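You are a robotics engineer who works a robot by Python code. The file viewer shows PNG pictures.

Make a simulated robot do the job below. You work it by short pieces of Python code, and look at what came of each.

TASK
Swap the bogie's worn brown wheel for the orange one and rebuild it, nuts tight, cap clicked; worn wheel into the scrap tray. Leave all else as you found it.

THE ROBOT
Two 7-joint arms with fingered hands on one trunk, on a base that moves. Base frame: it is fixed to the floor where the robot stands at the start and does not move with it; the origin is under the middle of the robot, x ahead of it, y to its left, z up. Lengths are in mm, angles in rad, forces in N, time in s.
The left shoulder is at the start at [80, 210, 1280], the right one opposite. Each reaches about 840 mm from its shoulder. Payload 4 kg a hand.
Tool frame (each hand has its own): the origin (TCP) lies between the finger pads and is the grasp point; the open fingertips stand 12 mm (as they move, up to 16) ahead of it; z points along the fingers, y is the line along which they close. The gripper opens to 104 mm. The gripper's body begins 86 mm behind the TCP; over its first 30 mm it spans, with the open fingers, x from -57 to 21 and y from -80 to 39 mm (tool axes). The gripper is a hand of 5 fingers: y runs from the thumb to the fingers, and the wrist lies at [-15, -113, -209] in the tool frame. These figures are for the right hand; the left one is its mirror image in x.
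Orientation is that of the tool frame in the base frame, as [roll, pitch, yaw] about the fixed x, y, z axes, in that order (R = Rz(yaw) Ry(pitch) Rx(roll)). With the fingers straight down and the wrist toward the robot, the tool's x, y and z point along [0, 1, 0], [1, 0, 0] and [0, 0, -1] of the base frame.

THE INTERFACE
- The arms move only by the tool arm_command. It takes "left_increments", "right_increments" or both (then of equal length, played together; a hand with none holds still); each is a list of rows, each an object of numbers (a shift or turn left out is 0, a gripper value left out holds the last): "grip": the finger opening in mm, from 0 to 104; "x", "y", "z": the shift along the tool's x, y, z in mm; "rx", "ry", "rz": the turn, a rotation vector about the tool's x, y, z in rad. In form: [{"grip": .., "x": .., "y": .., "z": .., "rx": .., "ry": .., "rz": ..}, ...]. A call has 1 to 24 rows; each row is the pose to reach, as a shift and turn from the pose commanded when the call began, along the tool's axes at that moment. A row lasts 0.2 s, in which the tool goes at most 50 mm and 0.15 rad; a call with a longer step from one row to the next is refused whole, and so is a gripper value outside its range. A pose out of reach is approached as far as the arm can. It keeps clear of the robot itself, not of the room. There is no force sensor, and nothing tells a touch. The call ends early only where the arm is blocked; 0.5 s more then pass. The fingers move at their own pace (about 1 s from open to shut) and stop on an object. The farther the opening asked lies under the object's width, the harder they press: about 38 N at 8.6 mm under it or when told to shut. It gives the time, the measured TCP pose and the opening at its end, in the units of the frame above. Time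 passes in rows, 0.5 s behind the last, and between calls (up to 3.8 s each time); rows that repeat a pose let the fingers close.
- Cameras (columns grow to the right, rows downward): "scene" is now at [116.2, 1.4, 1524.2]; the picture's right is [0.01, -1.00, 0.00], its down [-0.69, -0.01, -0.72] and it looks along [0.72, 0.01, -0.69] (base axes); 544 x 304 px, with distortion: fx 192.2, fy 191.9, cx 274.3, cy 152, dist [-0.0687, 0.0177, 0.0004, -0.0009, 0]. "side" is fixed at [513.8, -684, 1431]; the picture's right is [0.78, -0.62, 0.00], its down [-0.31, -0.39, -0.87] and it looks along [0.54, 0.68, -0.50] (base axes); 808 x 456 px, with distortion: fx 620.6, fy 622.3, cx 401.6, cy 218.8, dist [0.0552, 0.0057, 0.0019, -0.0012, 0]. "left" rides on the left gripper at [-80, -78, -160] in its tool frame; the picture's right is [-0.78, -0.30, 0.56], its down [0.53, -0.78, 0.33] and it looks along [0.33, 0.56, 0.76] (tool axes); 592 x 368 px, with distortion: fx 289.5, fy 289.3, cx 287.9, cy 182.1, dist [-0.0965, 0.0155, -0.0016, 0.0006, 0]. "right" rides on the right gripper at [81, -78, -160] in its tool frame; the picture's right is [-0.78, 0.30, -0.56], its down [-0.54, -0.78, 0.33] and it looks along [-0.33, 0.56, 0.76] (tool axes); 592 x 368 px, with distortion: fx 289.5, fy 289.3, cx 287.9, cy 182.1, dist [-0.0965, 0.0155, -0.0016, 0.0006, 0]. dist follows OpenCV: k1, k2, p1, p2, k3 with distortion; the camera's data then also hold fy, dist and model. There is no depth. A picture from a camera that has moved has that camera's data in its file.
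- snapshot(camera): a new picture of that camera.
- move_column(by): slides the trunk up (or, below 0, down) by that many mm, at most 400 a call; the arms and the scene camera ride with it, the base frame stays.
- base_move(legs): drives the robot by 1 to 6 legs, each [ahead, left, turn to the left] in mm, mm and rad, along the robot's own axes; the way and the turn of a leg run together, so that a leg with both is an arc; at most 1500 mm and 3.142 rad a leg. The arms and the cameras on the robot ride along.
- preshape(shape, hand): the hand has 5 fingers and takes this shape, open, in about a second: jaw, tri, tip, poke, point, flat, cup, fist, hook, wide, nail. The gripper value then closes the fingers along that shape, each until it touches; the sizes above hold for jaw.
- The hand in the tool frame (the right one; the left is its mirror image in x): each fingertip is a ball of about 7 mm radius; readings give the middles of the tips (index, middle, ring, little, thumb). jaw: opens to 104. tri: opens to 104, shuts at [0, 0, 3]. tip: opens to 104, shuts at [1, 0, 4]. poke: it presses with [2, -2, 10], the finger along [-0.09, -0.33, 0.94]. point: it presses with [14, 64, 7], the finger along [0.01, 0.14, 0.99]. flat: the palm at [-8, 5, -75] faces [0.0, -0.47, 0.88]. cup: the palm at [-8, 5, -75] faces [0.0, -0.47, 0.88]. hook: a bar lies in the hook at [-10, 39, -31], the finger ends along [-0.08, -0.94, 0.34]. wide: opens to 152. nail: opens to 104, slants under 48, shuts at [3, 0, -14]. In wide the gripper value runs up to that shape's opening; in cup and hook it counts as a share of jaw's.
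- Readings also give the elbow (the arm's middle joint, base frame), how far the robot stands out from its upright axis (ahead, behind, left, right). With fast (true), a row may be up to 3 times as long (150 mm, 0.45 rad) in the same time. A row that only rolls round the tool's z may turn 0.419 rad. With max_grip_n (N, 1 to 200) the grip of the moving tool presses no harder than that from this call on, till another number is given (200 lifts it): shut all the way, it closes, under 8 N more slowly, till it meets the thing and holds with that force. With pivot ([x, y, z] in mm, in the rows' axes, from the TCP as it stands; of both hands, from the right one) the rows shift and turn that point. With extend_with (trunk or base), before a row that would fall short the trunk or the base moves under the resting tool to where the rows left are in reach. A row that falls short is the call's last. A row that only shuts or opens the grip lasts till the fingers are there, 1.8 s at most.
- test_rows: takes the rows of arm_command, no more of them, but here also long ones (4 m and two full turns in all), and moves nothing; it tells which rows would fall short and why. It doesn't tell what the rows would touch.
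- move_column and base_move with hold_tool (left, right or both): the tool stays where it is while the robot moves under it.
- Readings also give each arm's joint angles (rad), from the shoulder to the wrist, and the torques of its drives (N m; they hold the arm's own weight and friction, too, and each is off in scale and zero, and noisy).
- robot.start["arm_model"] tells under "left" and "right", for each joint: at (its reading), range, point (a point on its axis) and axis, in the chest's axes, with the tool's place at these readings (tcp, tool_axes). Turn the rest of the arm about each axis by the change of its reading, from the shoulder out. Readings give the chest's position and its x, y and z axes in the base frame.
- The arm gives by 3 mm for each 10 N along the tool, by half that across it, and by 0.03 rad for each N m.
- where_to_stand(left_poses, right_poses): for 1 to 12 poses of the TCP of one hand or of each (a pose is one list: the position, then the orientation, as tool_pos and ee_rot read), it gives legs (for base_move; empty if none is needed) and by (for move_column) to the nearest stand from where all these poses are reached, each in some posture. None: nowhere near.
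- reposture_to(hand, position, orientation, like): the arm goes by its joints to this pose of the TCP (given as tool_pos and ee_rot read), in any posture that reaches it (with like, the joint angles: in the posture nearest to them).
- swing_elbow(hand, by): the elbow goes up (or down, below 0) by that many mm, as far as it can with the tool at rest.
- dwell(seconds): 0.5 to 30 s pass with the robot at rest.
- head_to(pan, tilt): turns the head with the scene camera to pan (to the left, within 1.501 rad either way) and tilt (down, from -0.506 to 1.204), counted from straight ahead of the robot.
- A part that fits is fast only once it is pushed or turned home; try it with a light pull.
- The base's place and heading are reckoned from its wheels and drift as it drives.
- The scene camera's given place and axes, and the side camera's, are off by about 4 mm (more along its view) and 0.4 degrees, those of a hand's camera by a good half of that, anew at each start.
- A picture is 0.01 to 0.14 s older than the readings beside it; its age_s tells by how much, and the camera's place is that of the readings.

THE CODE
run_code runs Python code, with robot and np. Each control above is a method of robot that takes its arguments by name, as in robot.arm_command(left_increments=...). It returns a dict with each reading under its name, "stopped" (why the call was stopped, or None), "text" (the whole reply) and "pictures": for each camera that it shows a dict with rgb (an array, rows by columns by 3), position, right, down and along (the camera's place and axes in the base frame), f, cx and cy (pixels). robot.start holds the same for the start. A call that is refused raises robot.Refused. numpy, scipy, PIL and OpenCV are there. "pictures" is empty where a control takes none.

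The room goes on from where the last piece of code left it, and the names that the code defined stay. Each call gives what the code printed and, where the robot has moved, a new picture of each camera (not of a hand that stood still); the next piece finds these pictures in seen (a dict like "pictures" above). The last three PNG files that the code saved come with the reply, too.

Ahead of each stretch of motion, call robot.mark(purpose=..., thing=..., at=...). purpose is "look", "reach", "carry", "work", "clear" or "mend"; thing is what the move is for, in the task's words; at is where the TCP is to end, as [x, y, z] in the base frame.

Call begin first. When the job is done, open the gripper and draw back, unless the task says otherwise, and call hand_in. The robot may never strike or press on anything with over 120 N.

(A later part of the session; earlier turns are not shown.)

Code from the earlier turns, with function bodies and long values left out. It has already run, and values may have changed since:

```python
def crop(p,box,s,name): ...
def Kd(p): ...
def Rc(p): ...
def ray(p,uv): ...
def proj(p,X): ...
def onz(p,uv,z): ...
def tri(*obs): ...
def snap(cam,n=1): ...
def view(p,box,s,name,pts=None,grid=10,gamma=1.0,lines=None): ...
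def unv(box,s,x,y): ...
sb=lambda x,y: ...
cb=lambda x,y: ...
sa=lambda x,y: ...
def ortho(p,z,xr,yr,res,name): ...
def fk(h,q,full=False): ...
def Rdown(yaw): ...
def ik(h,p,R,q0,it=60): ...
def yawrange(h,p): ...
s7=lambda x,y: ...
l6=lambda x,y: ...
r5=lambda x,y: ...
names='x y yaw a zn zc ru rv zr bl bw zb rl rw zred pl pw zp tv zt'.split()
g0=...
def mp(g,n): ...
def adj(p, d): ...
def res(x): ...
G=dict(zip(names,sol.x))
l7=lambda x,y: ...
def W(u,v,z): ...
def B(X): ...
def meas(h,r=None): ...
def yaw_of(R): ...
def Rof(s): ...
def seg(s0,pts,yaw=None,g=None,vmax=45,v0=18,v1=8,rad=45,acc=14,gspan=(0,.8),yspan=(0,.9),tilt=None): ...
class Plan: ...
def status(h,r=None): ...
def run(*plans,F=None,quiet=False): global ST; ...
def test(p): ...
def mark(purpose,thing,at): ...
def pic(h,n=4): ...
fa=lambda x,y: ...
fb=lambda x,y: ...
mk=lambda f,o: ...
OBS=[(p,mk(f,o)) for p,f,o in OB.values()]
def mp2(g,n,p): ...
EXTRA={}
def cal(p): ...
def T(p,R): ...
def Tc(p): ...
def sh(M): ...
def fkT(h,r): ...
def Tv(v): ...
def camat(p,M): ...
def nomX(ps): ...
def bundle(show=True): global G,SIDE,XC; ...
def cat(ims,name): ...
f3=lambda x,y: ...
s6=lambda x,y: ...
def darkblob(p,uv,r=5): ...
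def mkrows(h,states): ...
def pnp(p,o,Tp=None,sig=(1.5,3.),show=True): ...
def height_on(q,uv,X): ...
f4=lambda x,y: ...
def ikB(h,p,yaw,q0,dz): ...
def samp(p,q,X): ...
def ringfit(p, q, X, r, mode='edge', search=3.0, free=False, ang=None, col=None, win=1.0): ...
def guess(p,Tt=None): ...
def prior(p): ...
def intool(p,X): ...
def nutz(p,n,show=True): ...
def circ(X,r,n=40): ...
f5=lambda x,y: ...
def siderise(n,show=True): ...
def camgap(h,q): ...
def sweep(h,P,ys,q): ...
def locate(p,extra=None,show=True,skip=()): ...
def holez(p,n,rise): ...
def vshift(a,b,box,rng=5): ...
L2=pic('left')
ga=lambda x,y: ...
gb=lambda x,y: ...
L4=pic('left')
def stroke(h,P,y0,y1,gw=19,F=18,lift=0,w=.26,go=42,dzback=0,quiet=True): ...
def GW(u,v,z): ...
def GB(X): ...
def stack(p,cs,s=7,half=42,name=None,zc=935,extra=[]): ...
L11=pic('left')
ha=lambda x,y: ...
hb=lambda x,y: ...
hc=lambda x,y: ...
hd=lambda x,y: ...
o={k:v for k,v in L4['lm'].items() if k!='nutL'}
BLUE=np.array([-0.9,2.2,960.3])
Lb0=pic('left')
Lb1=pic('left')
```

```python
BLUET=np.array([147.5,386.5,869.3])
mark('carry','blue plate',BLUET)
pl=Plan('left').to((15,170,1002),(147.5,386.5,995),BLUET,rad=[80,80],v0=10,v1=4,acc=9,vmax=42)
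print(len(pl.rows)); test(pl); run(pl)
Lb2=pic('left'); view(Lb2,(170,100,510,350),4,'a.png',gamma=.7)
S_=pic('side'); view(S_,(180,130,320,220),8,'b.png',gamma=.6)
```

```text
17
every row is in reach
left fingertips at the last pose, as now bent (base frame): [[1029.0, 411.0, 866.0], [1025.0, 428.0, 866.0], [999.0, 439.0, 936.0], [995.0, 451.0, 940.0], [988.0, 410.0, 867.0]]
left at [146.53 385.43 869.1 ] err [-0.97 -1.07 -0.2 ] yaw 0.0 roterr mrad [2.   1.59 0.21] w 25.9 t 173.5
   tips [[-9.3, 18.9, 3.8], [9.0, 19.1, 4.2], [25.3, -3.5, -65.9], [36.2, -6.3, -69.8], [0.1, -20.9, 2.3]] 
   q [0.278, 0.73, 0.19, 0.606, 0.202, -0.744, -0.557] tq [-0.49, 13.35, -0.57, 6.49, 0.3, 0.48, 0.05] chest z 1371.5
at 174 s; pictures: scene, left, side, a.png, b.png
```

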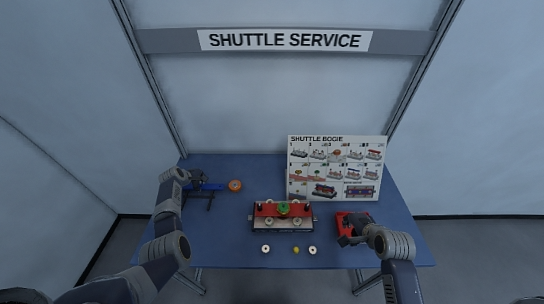

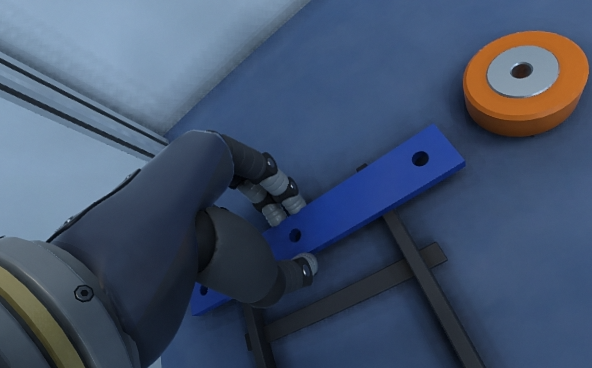

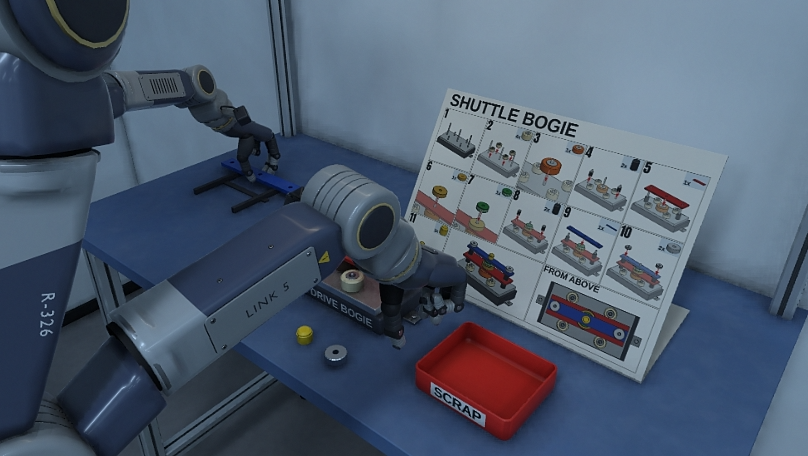

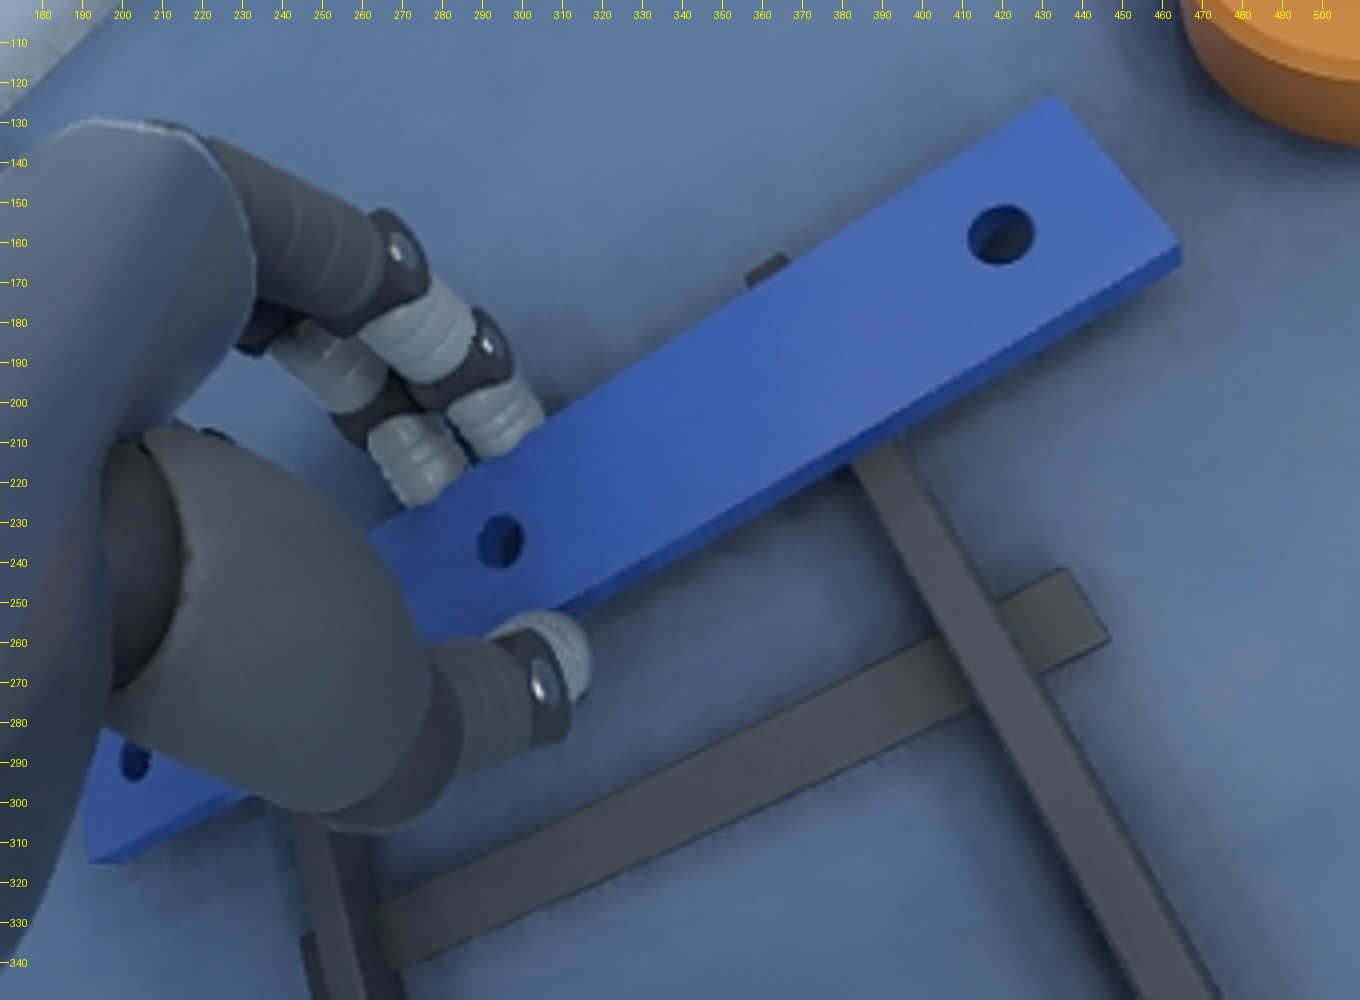

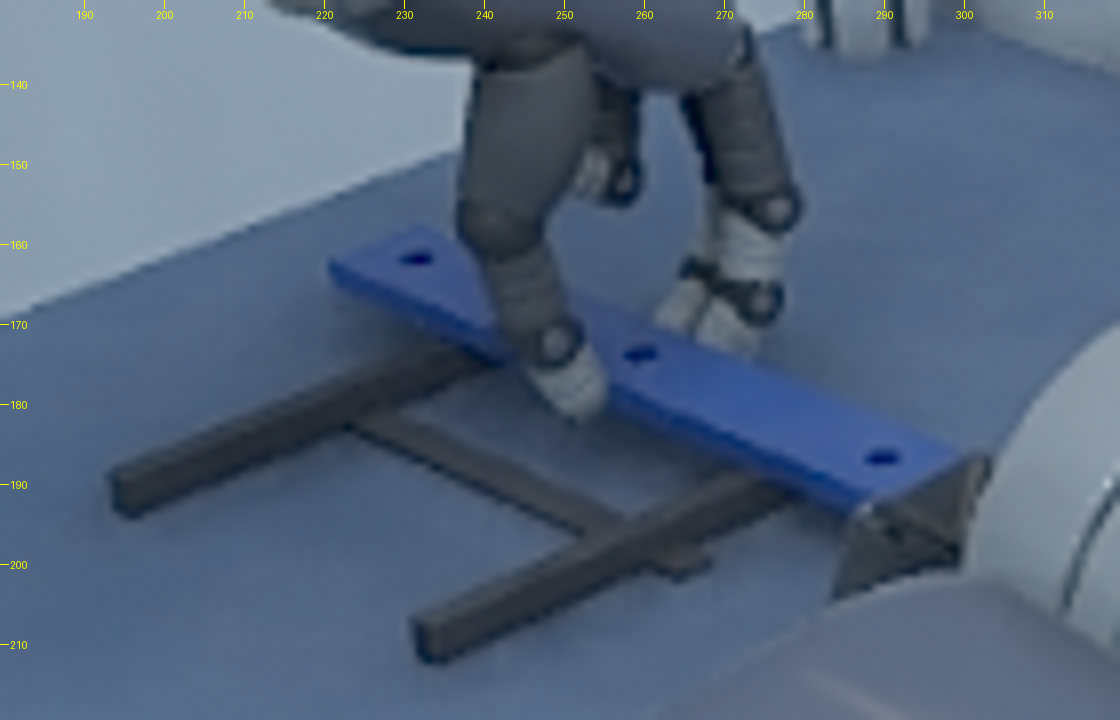

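```python
mark('clear','blue plate',BLUET+[0,0,50])
run(Plan('left').grip(48),quiet=True); Lb3=pic('left')
SPL=np.array([-1.3,93.5,946.8])
mark('reach','left spacer',SPL+[0,0,48])
run(Plan('left').to(BLUET+[0,0,140],SPL+[0,0,72],SPL+[0,0,48],g=40,rad=[100,22],v0=12))
Ls0=pic('left'); locate(Ls0); print('post in tool',intool(Ls0,GW(0,G['a'],945)))
cat([view(Lb2,(400,110,480,190),7,None,gamma=.8),view(Lb3,(400,110,480,190),7,None,gamma=.8)],'a.png')
q=Ls0['fit']; view(Ls0,(270,120,470,300),6,'b.png',gamma=.6,lines=[proj(q,circ(GW(0,G['a'],z),9)) for z in (925,952.3)]+[proj(q,circ(GW(0,G['a'],G['zn']),3.5))])
```

```text
left at [ -1.14  94.28 996.2 ] err [0.16 0.78 1.4 ] yaw 0.0 roterr mrad [4.   3.59 0.21] w 41.3 t 178.1
   tips [[-9.0, 26.7, 4.2], [8.4, 27.3, 3.9], [24.2, -7.5, -54.9], [36.7, -8.0, -62.8], [0.9, -29.2, 3.1]] 
   q [-0.365, 0.281, -0.044, 1.676, -0.243, -1.361, 0.398] tq [0.14, 8.43, 0.09, 5.97, -0.27, 0.72, 0.0] chest z 1369.7
pnp tool at [ -2.33  94.19 995.58] res px {'rollL': [0.4, 0.1], 'rollR': [-0.1, 0.2], 'rollBL': [0.1, -0.3], 'rollBR': [-0.2, -0.0]}
post in tool [-1.53 -0.7  50.58]
at 178 s; pictures: scene, left, side, a.png, b.png
```

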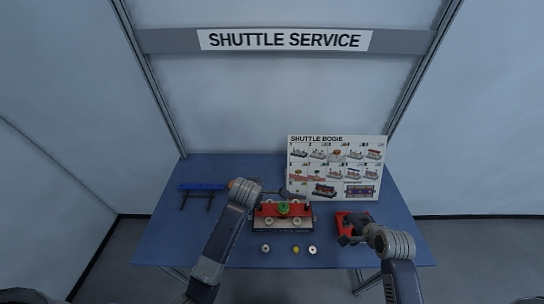

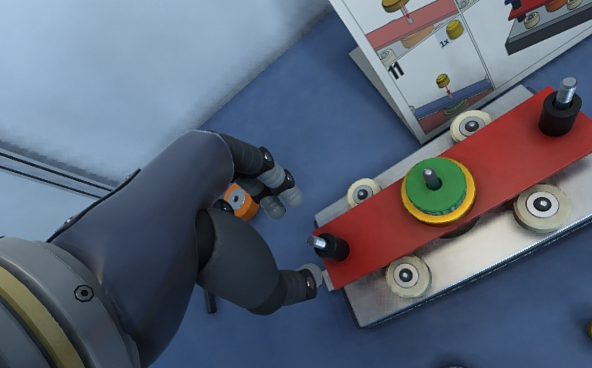

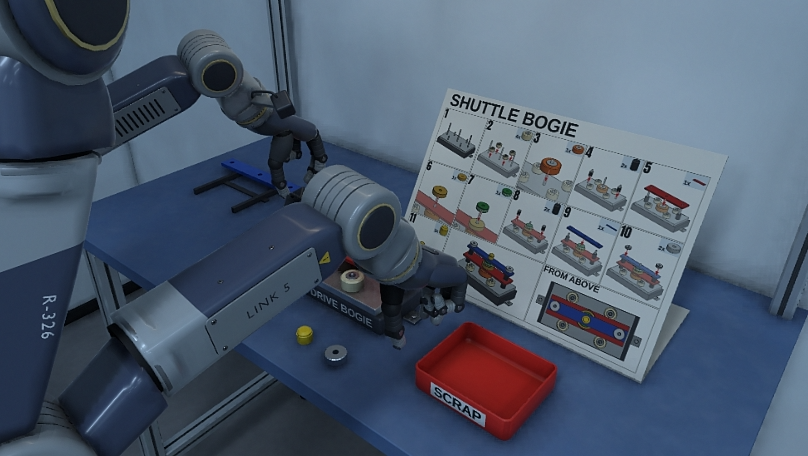

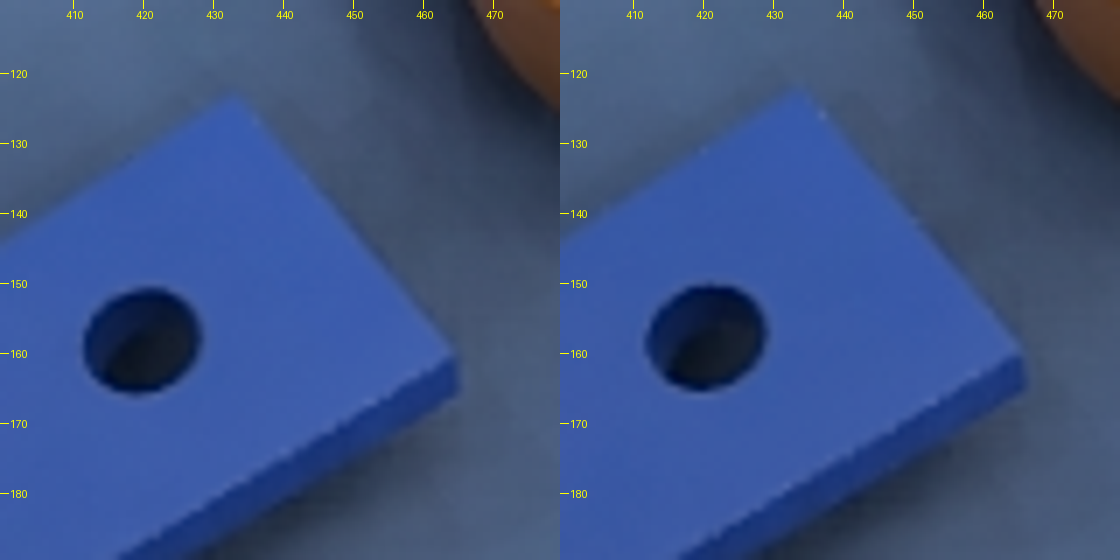

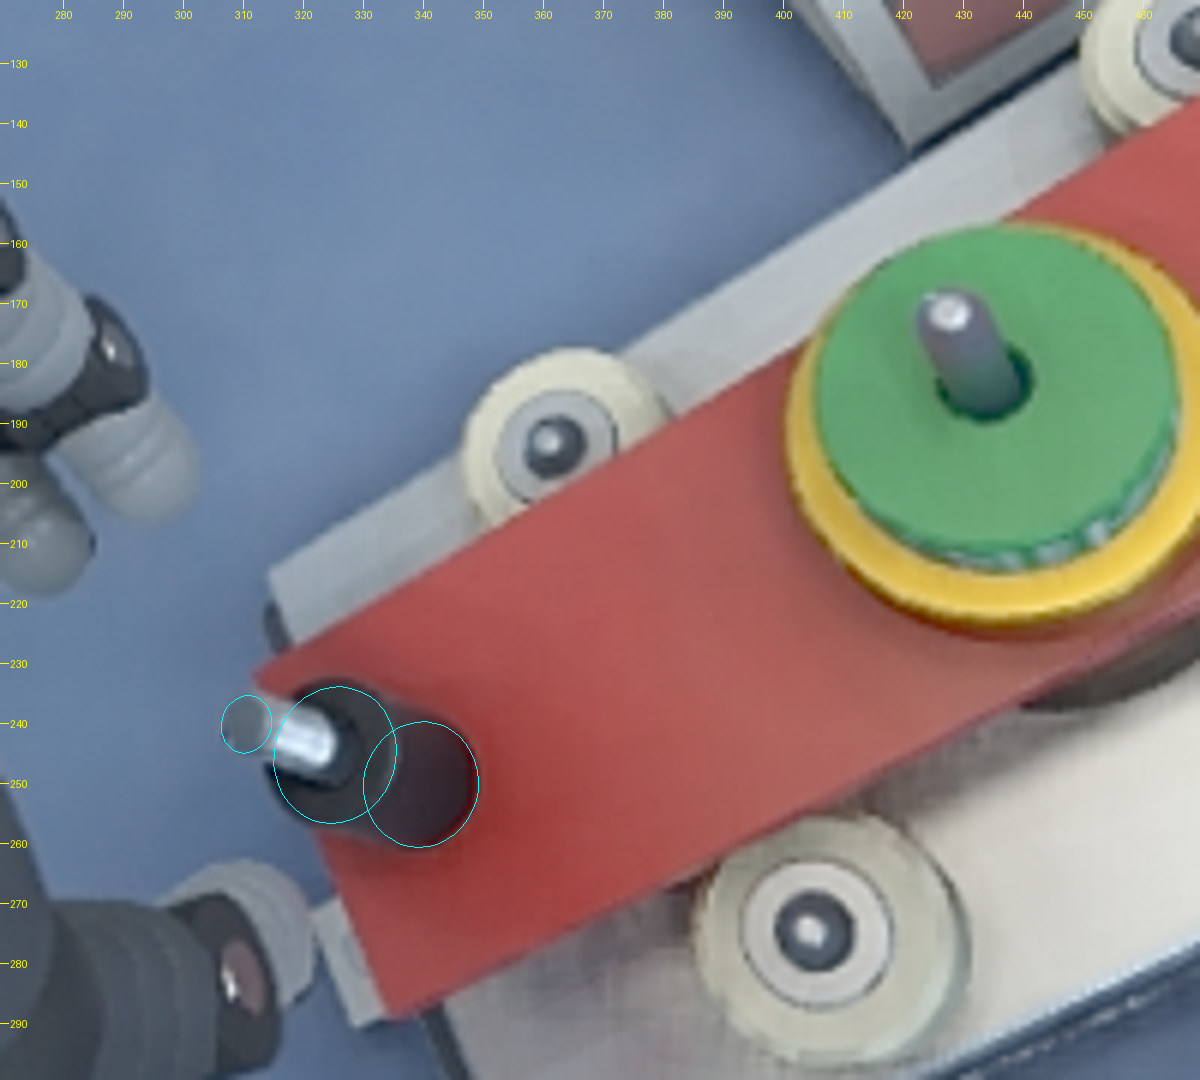

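```python
SPL=np.array([-2.2,92.3,948.6])
mark('reach','left spacer',SPL)
run(Plan('left').to(SPL+[0,0,25],SPL,g=32,vmax=20,v0=14,v1=6,rad=10).grip(10),F=7)
Ls1=pic('left'); locate(Ls1); print('post in tool',intool(Ls1,GW(0,G['a'],954)))
mark('carry','left spacer',SPL+[0,0,62])
run(Plan('left').to(SPL+[0,0,62],vmax=13,v0=5,v1=12,acc=4))
Ls2=pic('left'); locate(Ls2)
cat([view(Ls1,(260,200,330,270),8,None,gamma=.5),view(Ls2,(260,200,330,270),8,None,gamma=.5)],'a.png')
```

```text
left at [ -3.75  93.11 948.3 ] err [-1.55  0.81 -0.3 ] yaw 0.0 roterr mrad [2.   1.59 0.21] w 15.5 t 180.8
   tips [[-8.9, 14.2, 4.0], [8.0, 13.9, 4.2], [24.9, -7.2, -60.3], [36.2, -7.3, -65.6], [0.2, -14.4, 2.0]] 
   q [-0.367, 0.218, -0.049, 1.581, -0.26, -1.213, 0.445] tq [-0.02, 8.32, -0.08, 6.08, -0.34, 0.65, 0.02] chest z 1369.7
pnp tool at [ -4.63  92.75 948.95] res px {'rollL': [0.5, 0.3], 'rollR': [-0.2, 0.3], 'rollBL': [0.0, -0.3], 'rollBR': [-0.2, -0.3]}
post in tool [ 0.13  1.47 -5.05]
left at [  -4.56   92.68 1011.4 ] err [-2.36  0.38  0.8 ] yaw 0.0 roterr mrad [2.   1.59 0.21] w 15.5 t 182.4
   tips [[-8.9, 13.2, 4.1], [8.0, 13.9, 4.2], [25.6, -4.4, -65.6], [36.9, -4.8, -70.8], [0.3, -14.8, 2.3]] 
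   q [-0.37, 0.304, -0.051, 1.707, -0.244, -1.417, 0.394] tq [0.07, 9.1, 0.26, 5.63, -0.31, 0.65, 0.01] chest z 1369.7
pnp tool at [  -4.82   91.25 1011.24] res px {'rollL': [0.4, 0.1], 'rollR': [-0.1, 0.1], 'rollBL': [0.1, -0.2], 'rollBR': [-0.2, -0.0]}
at 182 s; pictures: scene, left, side, a.png
```

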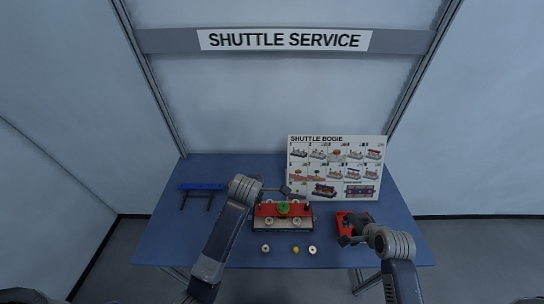

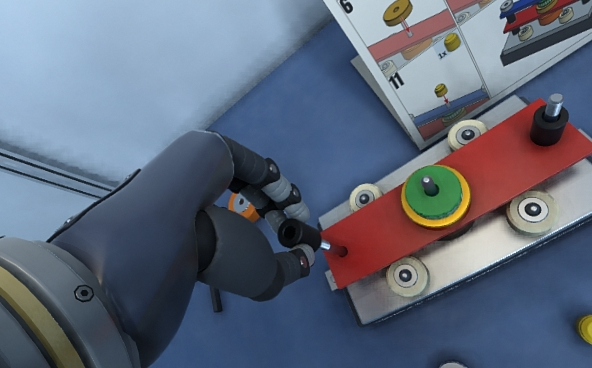

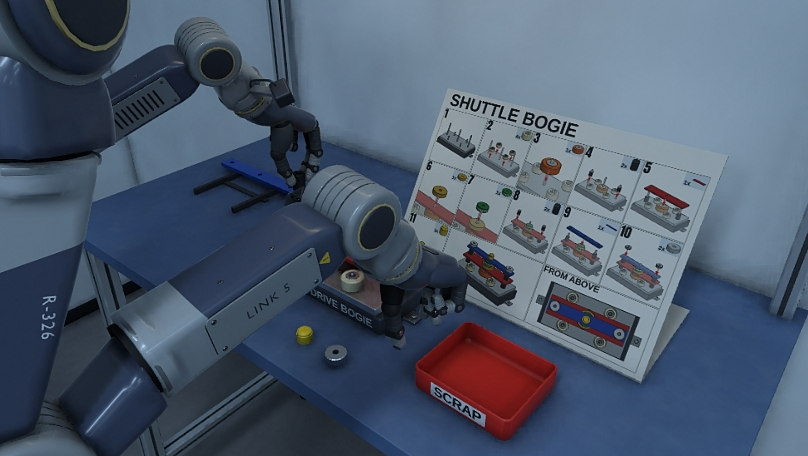

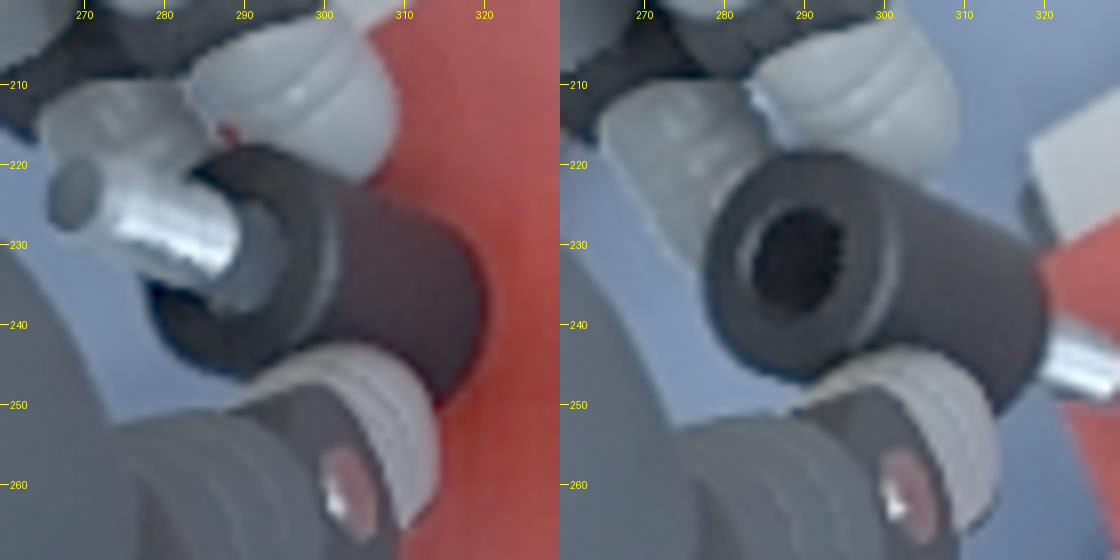

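```python
SPLT=np.array([-130,128,873.4])
mark('carry','left spacer',SPLT)
run(Plan('left').to((-130,128,1010),SPLT,rad=75,v0=14,v1=4,acc=10))
Ls3=pic('left')
mark('clear','left spacer',SPLT+[0,0,50])
run(Plan('left').grip(34),quiet=True); Ls4=pic('left')
cat([view(Ls3,(260,200,330,270),8,None,gamma=.5),view(Ls4,(260,200,330,270),8,None,gamma=.5)],'a.png')
q=Ls0['fit']
for r_,z,nm in ((20,951,'green'),(26,938.5,'gold')):
    for p in (Ls0,Ls1,Ls2):
        f=ringfit(p,p['fit'],GW(0,0,z),r_,'edge',free=True,search=2); print(nm,GB(f['c']),round(f['r'],2),f['frac'])
```

```text
left at [-132.32  128.15  873.  ] err [-2.32  0.15 -0.4 ] yaw 0.0 roterr mrad [2.99 4.6  3.21] w 15.5 t 184.7
   tips [[-8.9, 13.2, 4.1], [7.9, 13.6, 3.7], [25.6, -4.4, -65.6], [36.9, -4.8, -70.8], [0.3, -14.8, 2.3]] 
   q [-0.387, -0.262, -0.087, 1.761, -0.375, -0.944, 0.607] tq [-0.18, 2.81, -0.36, 6.59, -0.46, 0.76, 0.05] chest z 1368.1
green [ -0.48  -0.24 951.  ] 20.21 0.5694444444444444
green [ -0.66  -0.19 951.  ] 20.19 0.7361111111111112
green [ -0.05  -0.29 951.  ] 20.21 0.375
gold [  0.29  -0.02 938.5 ] 25.36 0.8888888888888888
gold [  0.88  -0.47 938.5 ] 25.9 0.4722222222222222
gold [  0.33  -0.02 938.5 ] 25.39 0.9166666666666666
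at 186 s; pictures: scene, left, side, a.png
```

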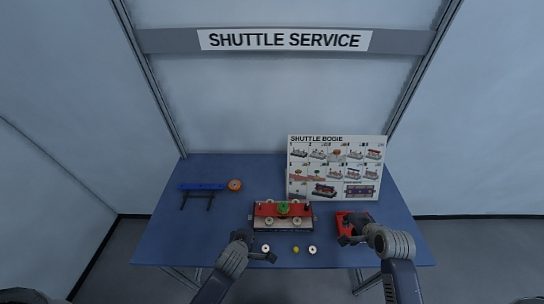

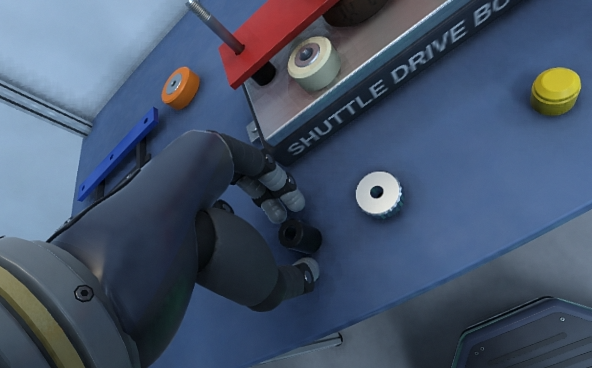

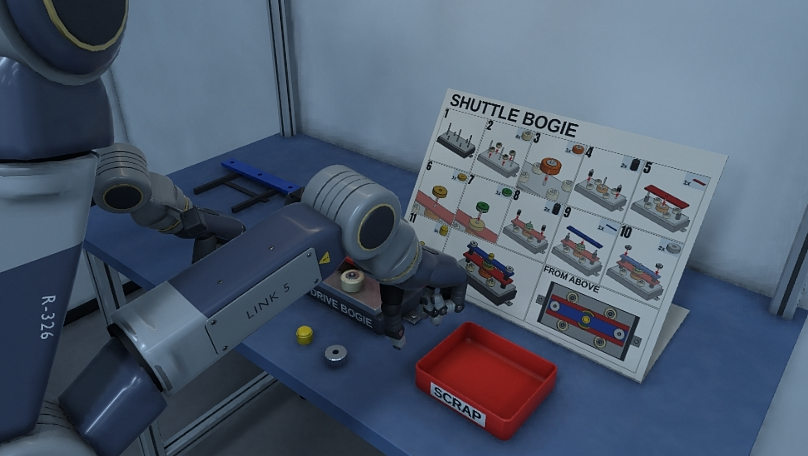

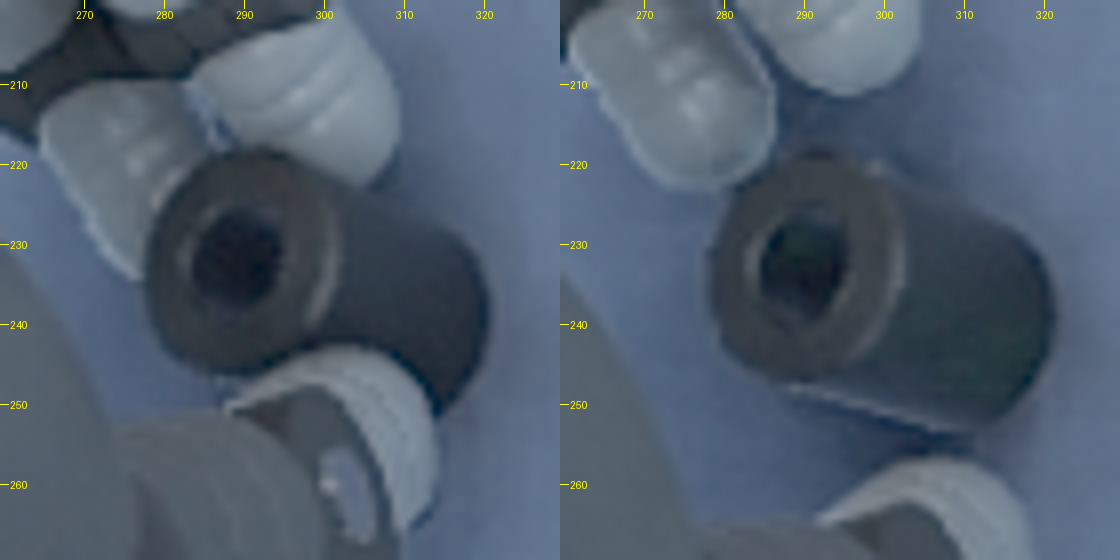

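```python
GRN=np.array([-1.1,1.3,950.0])
mark('reach','green gear',GRN)
run(Plan('left').to(SPLT+[0,0,150],GRN+[0,0,68],GRN+[0,0,36],g=56,rad=[90,22],v0=12),quiet=True)
Lg0=pic('left'); locate(Lg0); e=intool(Lg0,GW(0,0,951)); print('axle in tool',e)
assert np.abs(e[:2]).max()<2.5
run(Plan('left').to(GRN,vmax=16,v0=12,v1=5).grip(32),F=10)
Lg1=pic('left'); locate(Lg1); print('axle in tool',intool(Lg1,GW(0,0,951)))
view(Lg1,(240,180,350,290),7,'a.png',gamma=.7)
```

```text
pnp tool at [ -2.85   1.56 986.69] res px {'rollL': [0.2, -0.1], 'rollR': [-0.0, -0.1], 'rollBL': [-0.1, 0.3]}
axle in tool [-0.86 -0.34 35.69]
left at [ -2.72   1.12 951.1 ] err [-1.62 -0.18  1.1 ] yaw 0.0 roterr mrad [2.   2.59 1.21] w 32.6 t 191.4
   tips [[-8.7, 24.5, 4.2], [9.4, 22.3, 4.0], [24.9, -7.3, -60.0], [36.5, -7.0, -65.5], [0.8, -24.7, 3.1]] 
   q [-0.52, 0.375, -0.148, 1.395, -0.353, -1.262, 0.702] tq [-0.28, 10.12, 0.24, 6.1, -0.51, 0.59, 0.02] chest z 1369.2
pnp tool at [ -3.14   0.89 950.75] res px {'rollL': [0.3, -0.0], 'rollR': [-0.0, 0.1], 'rollBR': [-0.3, -0.1]}
axle in tool [-0.06 -0.19 -0.25]
at 191 s; pictures: scene, left, side, a.png
```

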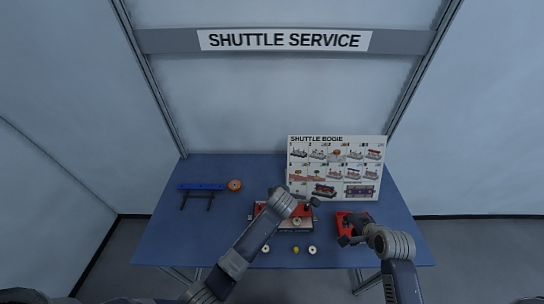

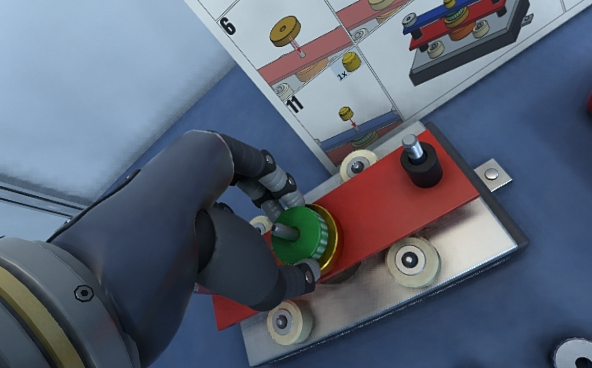

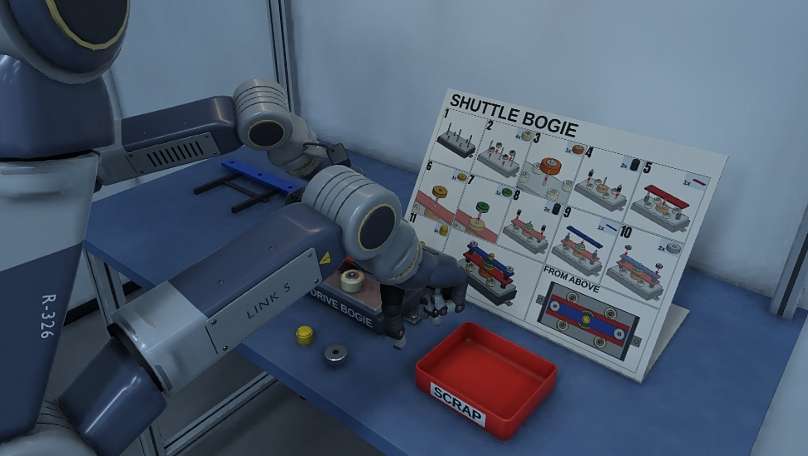

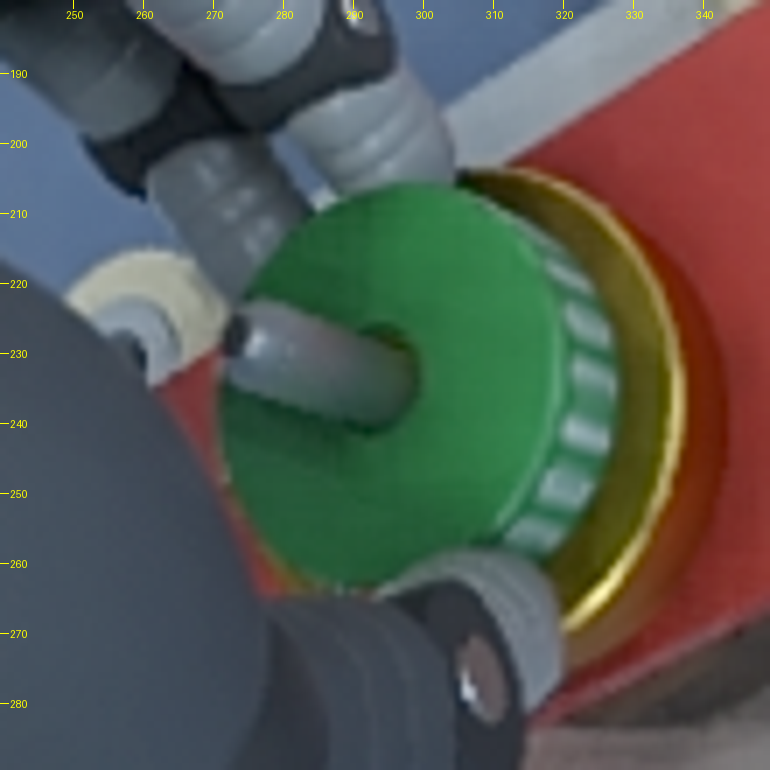

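```python
GRNT=np.array([-120,195,862.2])
mark('carry','green gear',GRNT)
run(Plan('left').to(GRN+[0,0,48],vmax=12,v0=5,v1=12,acc=4),quiet=True)
Lg2=pic('left'); locate(Lg2)
run(Plan('left').to(GRN+[-30,45,62],(-120,195,1000),GRNT,rad=[30,85],v0=14,v1=4,acc=10))
Lg3=pic('left')
cat([view(p,(260,195,340,275),6,None,gamma=.7) for p in (Lg1,Lg2,Lg3)],'a.png')
view(Lg2,(260,190,400,310),7,'b.png',gamma=.7)
```

```text
pnp tool at [ -3.18   0.5  998.53] res px {'rollL': [0.2, 0.0], 'rollR': [-0.0, 0.1], 'rollBR': [-0.2, -0.1]}
left at [-120.45  194.66  863.1 ] err [-0.45 -0.34  0.9 ] yaw 0.0 roterr mrad [2.   2.59 1.21] w 34.6 t 195.7
   tips [[-8.9, 23.1, 4.1], [9.4, 22.3, 4.0], [25.1, -5.4, -63.4], [36.0, -6.8, -67.9], [1.0, -25.0, 3.1]] 
   q [-0.239, -0.305, 0.054, 1.752, -0.147, -0.82, 0.267] tq [-0.07, 1.7, 0.45, 6.54, -0.12, 0.87, -0.03] chest z 1370.1
at 196 s; pictures: scene, left, side, a.png, b.png
```

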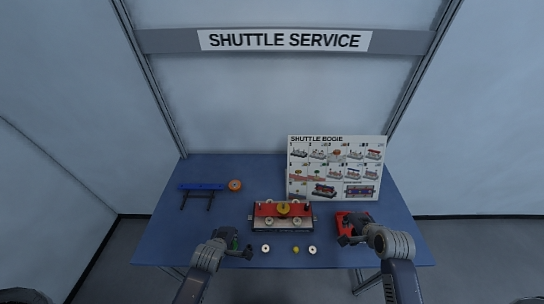

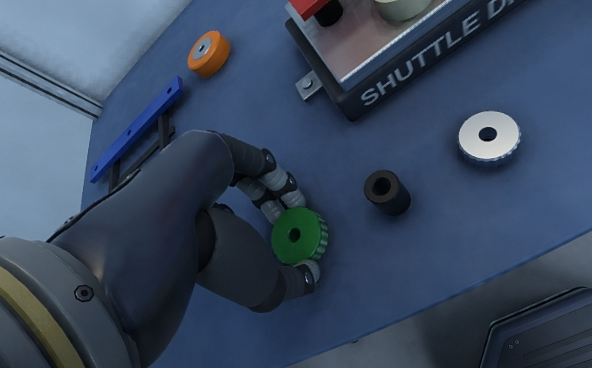

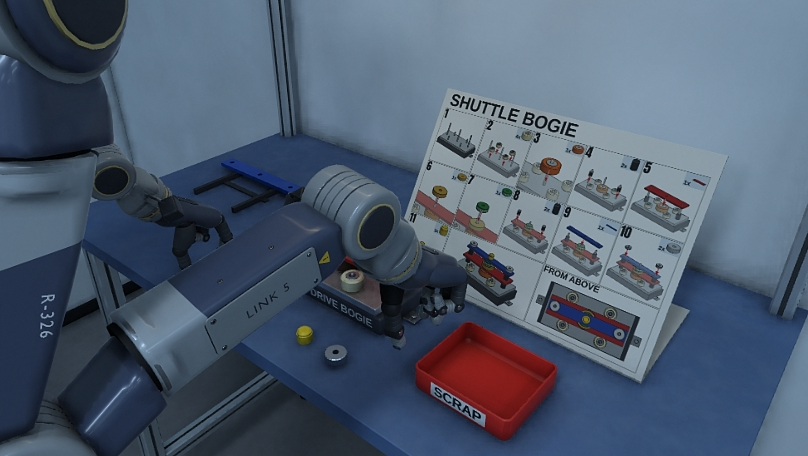

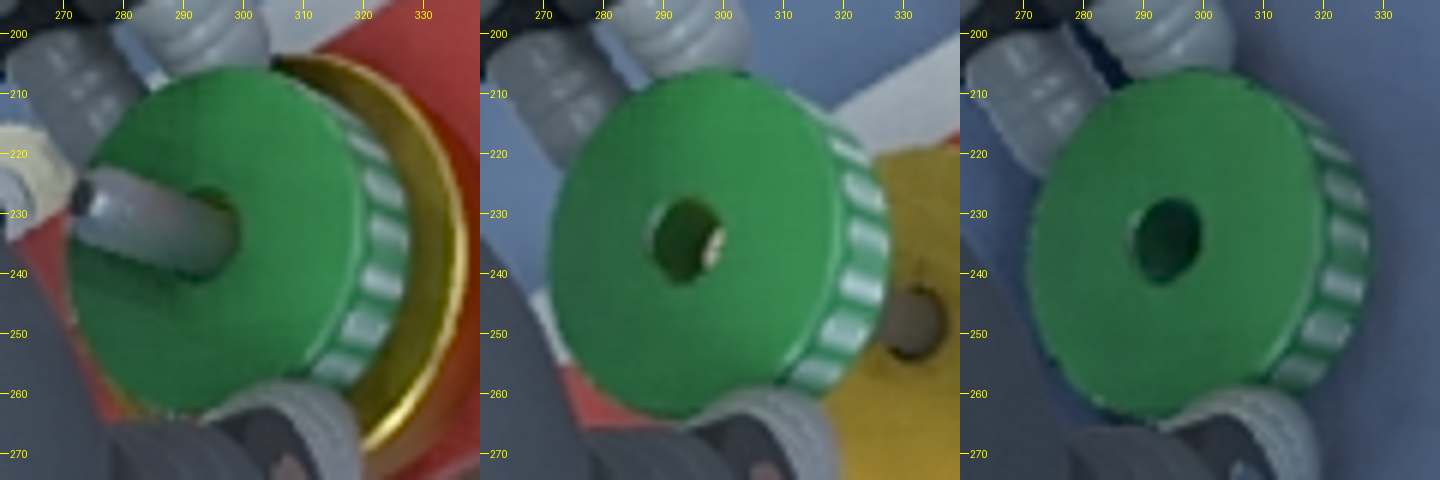

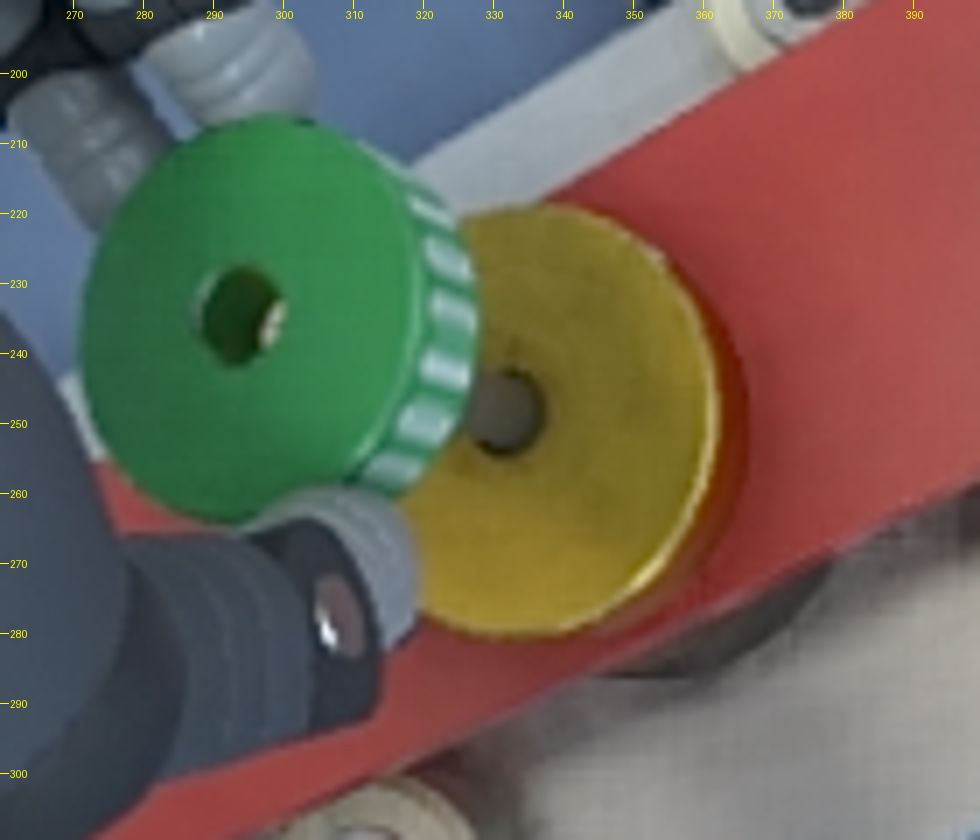

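```python
mark('clear','green gear',GRNT+[0,0,50])
run(Plan('left').grip(56),quiet=True); Lg4=pic('left')
GLD=np.array([-1.1,1.2,936.4])
mark('reach','gold disc',GLD)
run(Plan('left').to(GRNT+[0,0,160],GLD+[0,0,82],GLD+[0,0,48],g=66,rad=[95,24],v0=12),quiet=True)
Ld0=pic('left'); locate(Ld0); e=intool(Ld0,GW(0,0,938.5)); print('axle in tool',e)
assert np.abs(e[:2]).max()<2.5
run(Plan('left').to(GLD,vmax=18,v0=14,v1=5).grip(42.5),F=15)
Ld1=pic('left'); locate(Ld1); print('axle in tool',intool(Ld1,GW(0,0,938.5)))
cat([view(p,(255,190,345,280),5,None,gamma=.7) for p in (Lg3,Lg4,Ld1)],'a.png')
```

```text
pnp tool at [ -2.87   0.55 984.25] res px {'rollR': [0.0, -0.1], 'rollBL': [-0.1, 0.1]}
axle in tool [ 0.11 -0.22 45.75]
left at [ -2.82   1.14 936.5 ] err [-1.72 -0.06  0.1 ] yaw 0.0 roterr mrad [3.   2.59 1.21] w 44.3 t 202.3
   tips [[-7.7, 30.3, 4.0], [9.0, 29.6, 3.8], [24.6, -6.7, -59.8], [36.3, -8.0, -65.4], [-0.6, -30.1, 3.4]] 
   q [-0.492, 0.365, -0.187, 1.363, -0.353, -1.225, 0.728] tq [-0.18, 10.52, 0.17, 6.77, -0.49, 0.63, 0.03] chest z 1368.5
pnp tool at [ -3.34   1.13 936.96] res px {'rollL': [0.2, -0.2], 'rollR': [0.1, 0.3], 'rollBR': [-0.4, -0.1]}
axle in tool [-0.3   0.02 -1.54]
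at 202 s; pictures: scene, left, side, a.png
```

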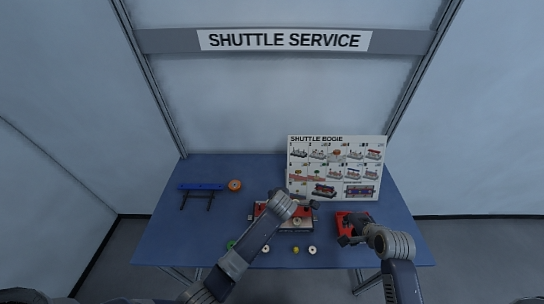

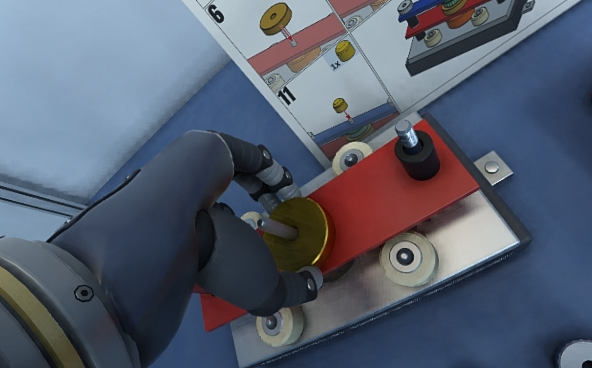

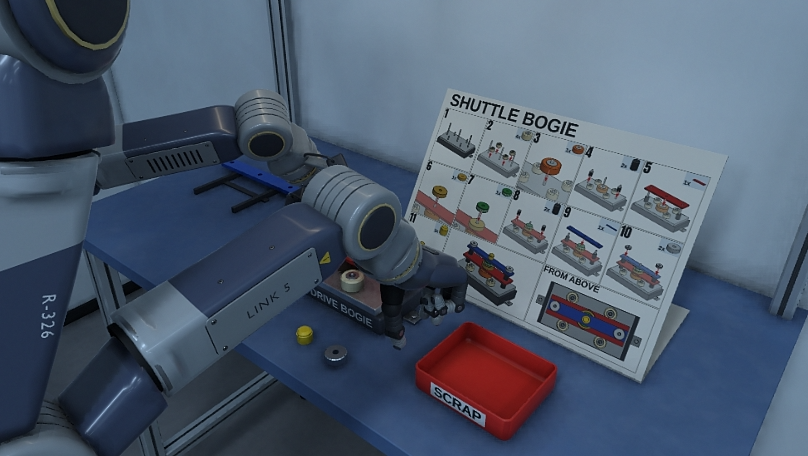

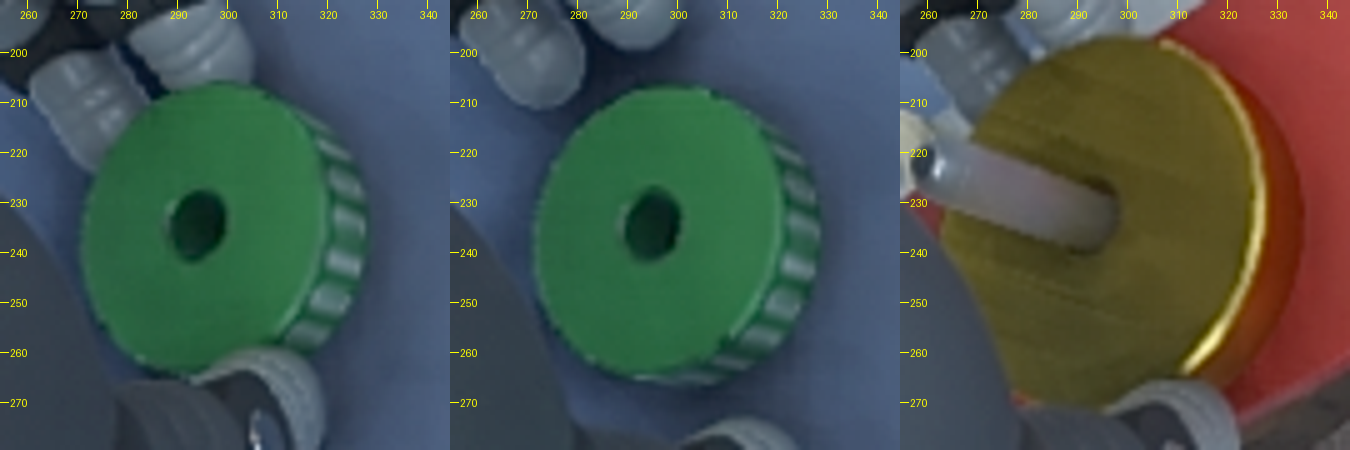

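```python
GLDT=np.array([-110,272,861.8])
mark('carry','gold disc',GLDT)
run(Plan('left').to(GLD+[0,0,62],vmax=13,v0=5,v1=13,acc=4),quiet=True)
Ld2=pic('left'); locate(Ld2)
run(Plan('left').to(GLD+[-25,50,76],(-110,272,1000),GLDT,rad=[30,90],v0=14,v1=4,acc=10))
Ld3=pic('left')
cat([view(p,(255,190,345,280),5,None,gamma=.7) for p in (Ld1,Ld2,Ld3)],'a.png')
```

```text
pnp tool at [ -4.09   0.9  998.44] res px {'rollL': [0.3, -0.1], 'rollR': [-0.1, 0.1], 'rollBR': [-0.2, -0.0]}
left at [-110.87  273.04  861.7 ] err [-0.87  1.04 -0.1 ] yaw 0.0 roterr mrad [2.   4.59 1.21] w 45.1 t 206.9
   tips [[-8.8, 30.5, 4.7], [8.5, 28.8, 3.3], [26.7, -4.2, -66.3], [36.0, -5.0, -70.0], [-0.6, -30.1, 3.4]] 
   q [-0.079, -0.269, 0.227, 1.721, 0.171, -0.82, -0.187] tq [0.2, 2.73, 0.14, 7.22, 0.08, 1.12, 0.07] chest z 1370.3
at 207 s; pictures: scene, left, side, a.png
```

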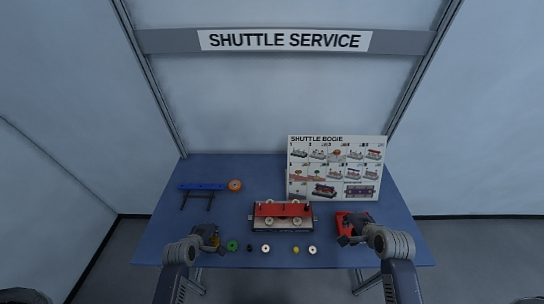

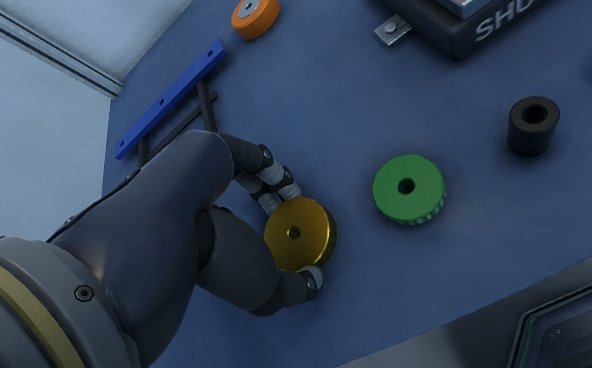

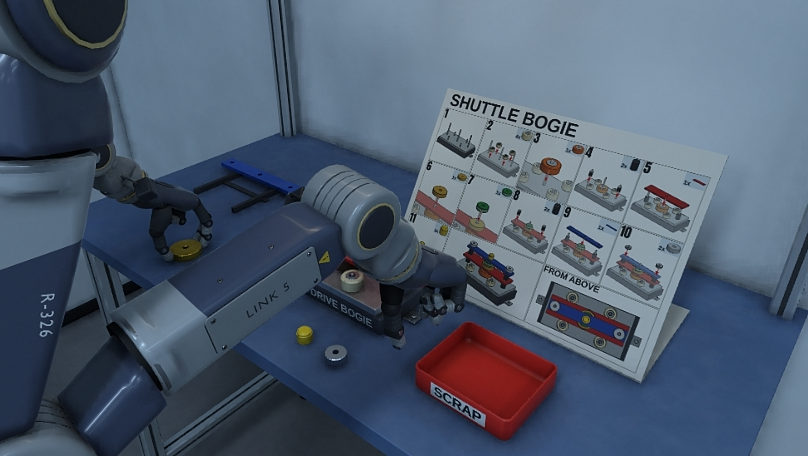

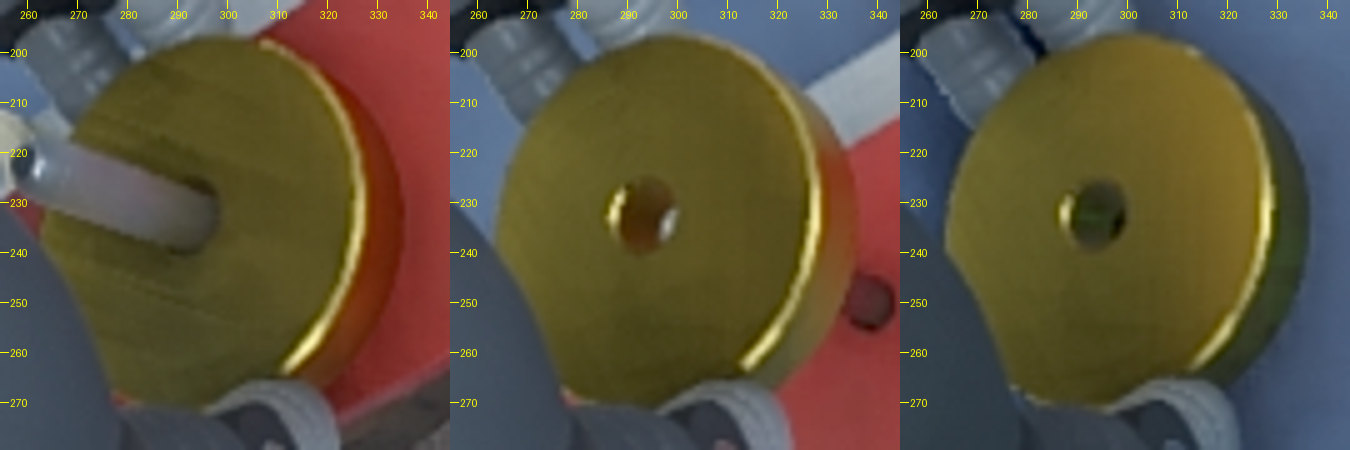

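```python
mark('clear','gold disc',GLDT)
run(Plan('left').grip(68),quiet=True); Ld4=pic('left')
SPR=np.array([-2.8,-91.6,948.4])
mark('reach','right spacer',SPR)
run(Plan('right').to((-90,-195,1020),SPR+[0,0,72],SPR+[0,0,47],g=36,rad=[60,22],v0=14))
Rs0=pic('right'); locate(Rs0); print('post in tool',intool(Rs0,GW(0,-G['a'],950)))
q=Rs0['fit']; view(Rs0,(120,140,330,320),5,'b.png',gamma=.6,lines=[proj(q,circ(GW(0,-G['a'],z),9.5)) for z in (925,954)]+[proj(q,circ(GW(0,-G['a'],G['zn']),3.5))])
```

```text
right at [ -4.12 -89.32 997.3 ] err [-1.32  2.28  1.9 ] yaw 0.0 roterr mrad [-2.   -3.59  0.21] w 36.7 t 210.4
   tips [[9.5, 24.6, 3.3], [-9.5, 24.8, 4.1], [-24.9, -6.9, -56.3], [-36.0, -8.2, -61.9], [0.5, -25.9, 3.1]] 
   q [-0.635, 0.243, 0.464, 1.742, -0.199, -1.311, 0.126] tq [-0.37, 6.53, -0.46, 5.83, -0.02, 0.94, 0.02] chest z 1370.3
pnp tool at [ -4.65 -89.29 997.29] res px {'rollL': [-0.1, 0.2], 'rollR': [-0.1, -0.0], 'rollBL': [0.2, -0.2]}
post in tool [-1.89  1.03 47.29]
at 210 s; pictures: scene, right, left, side, b.png
```

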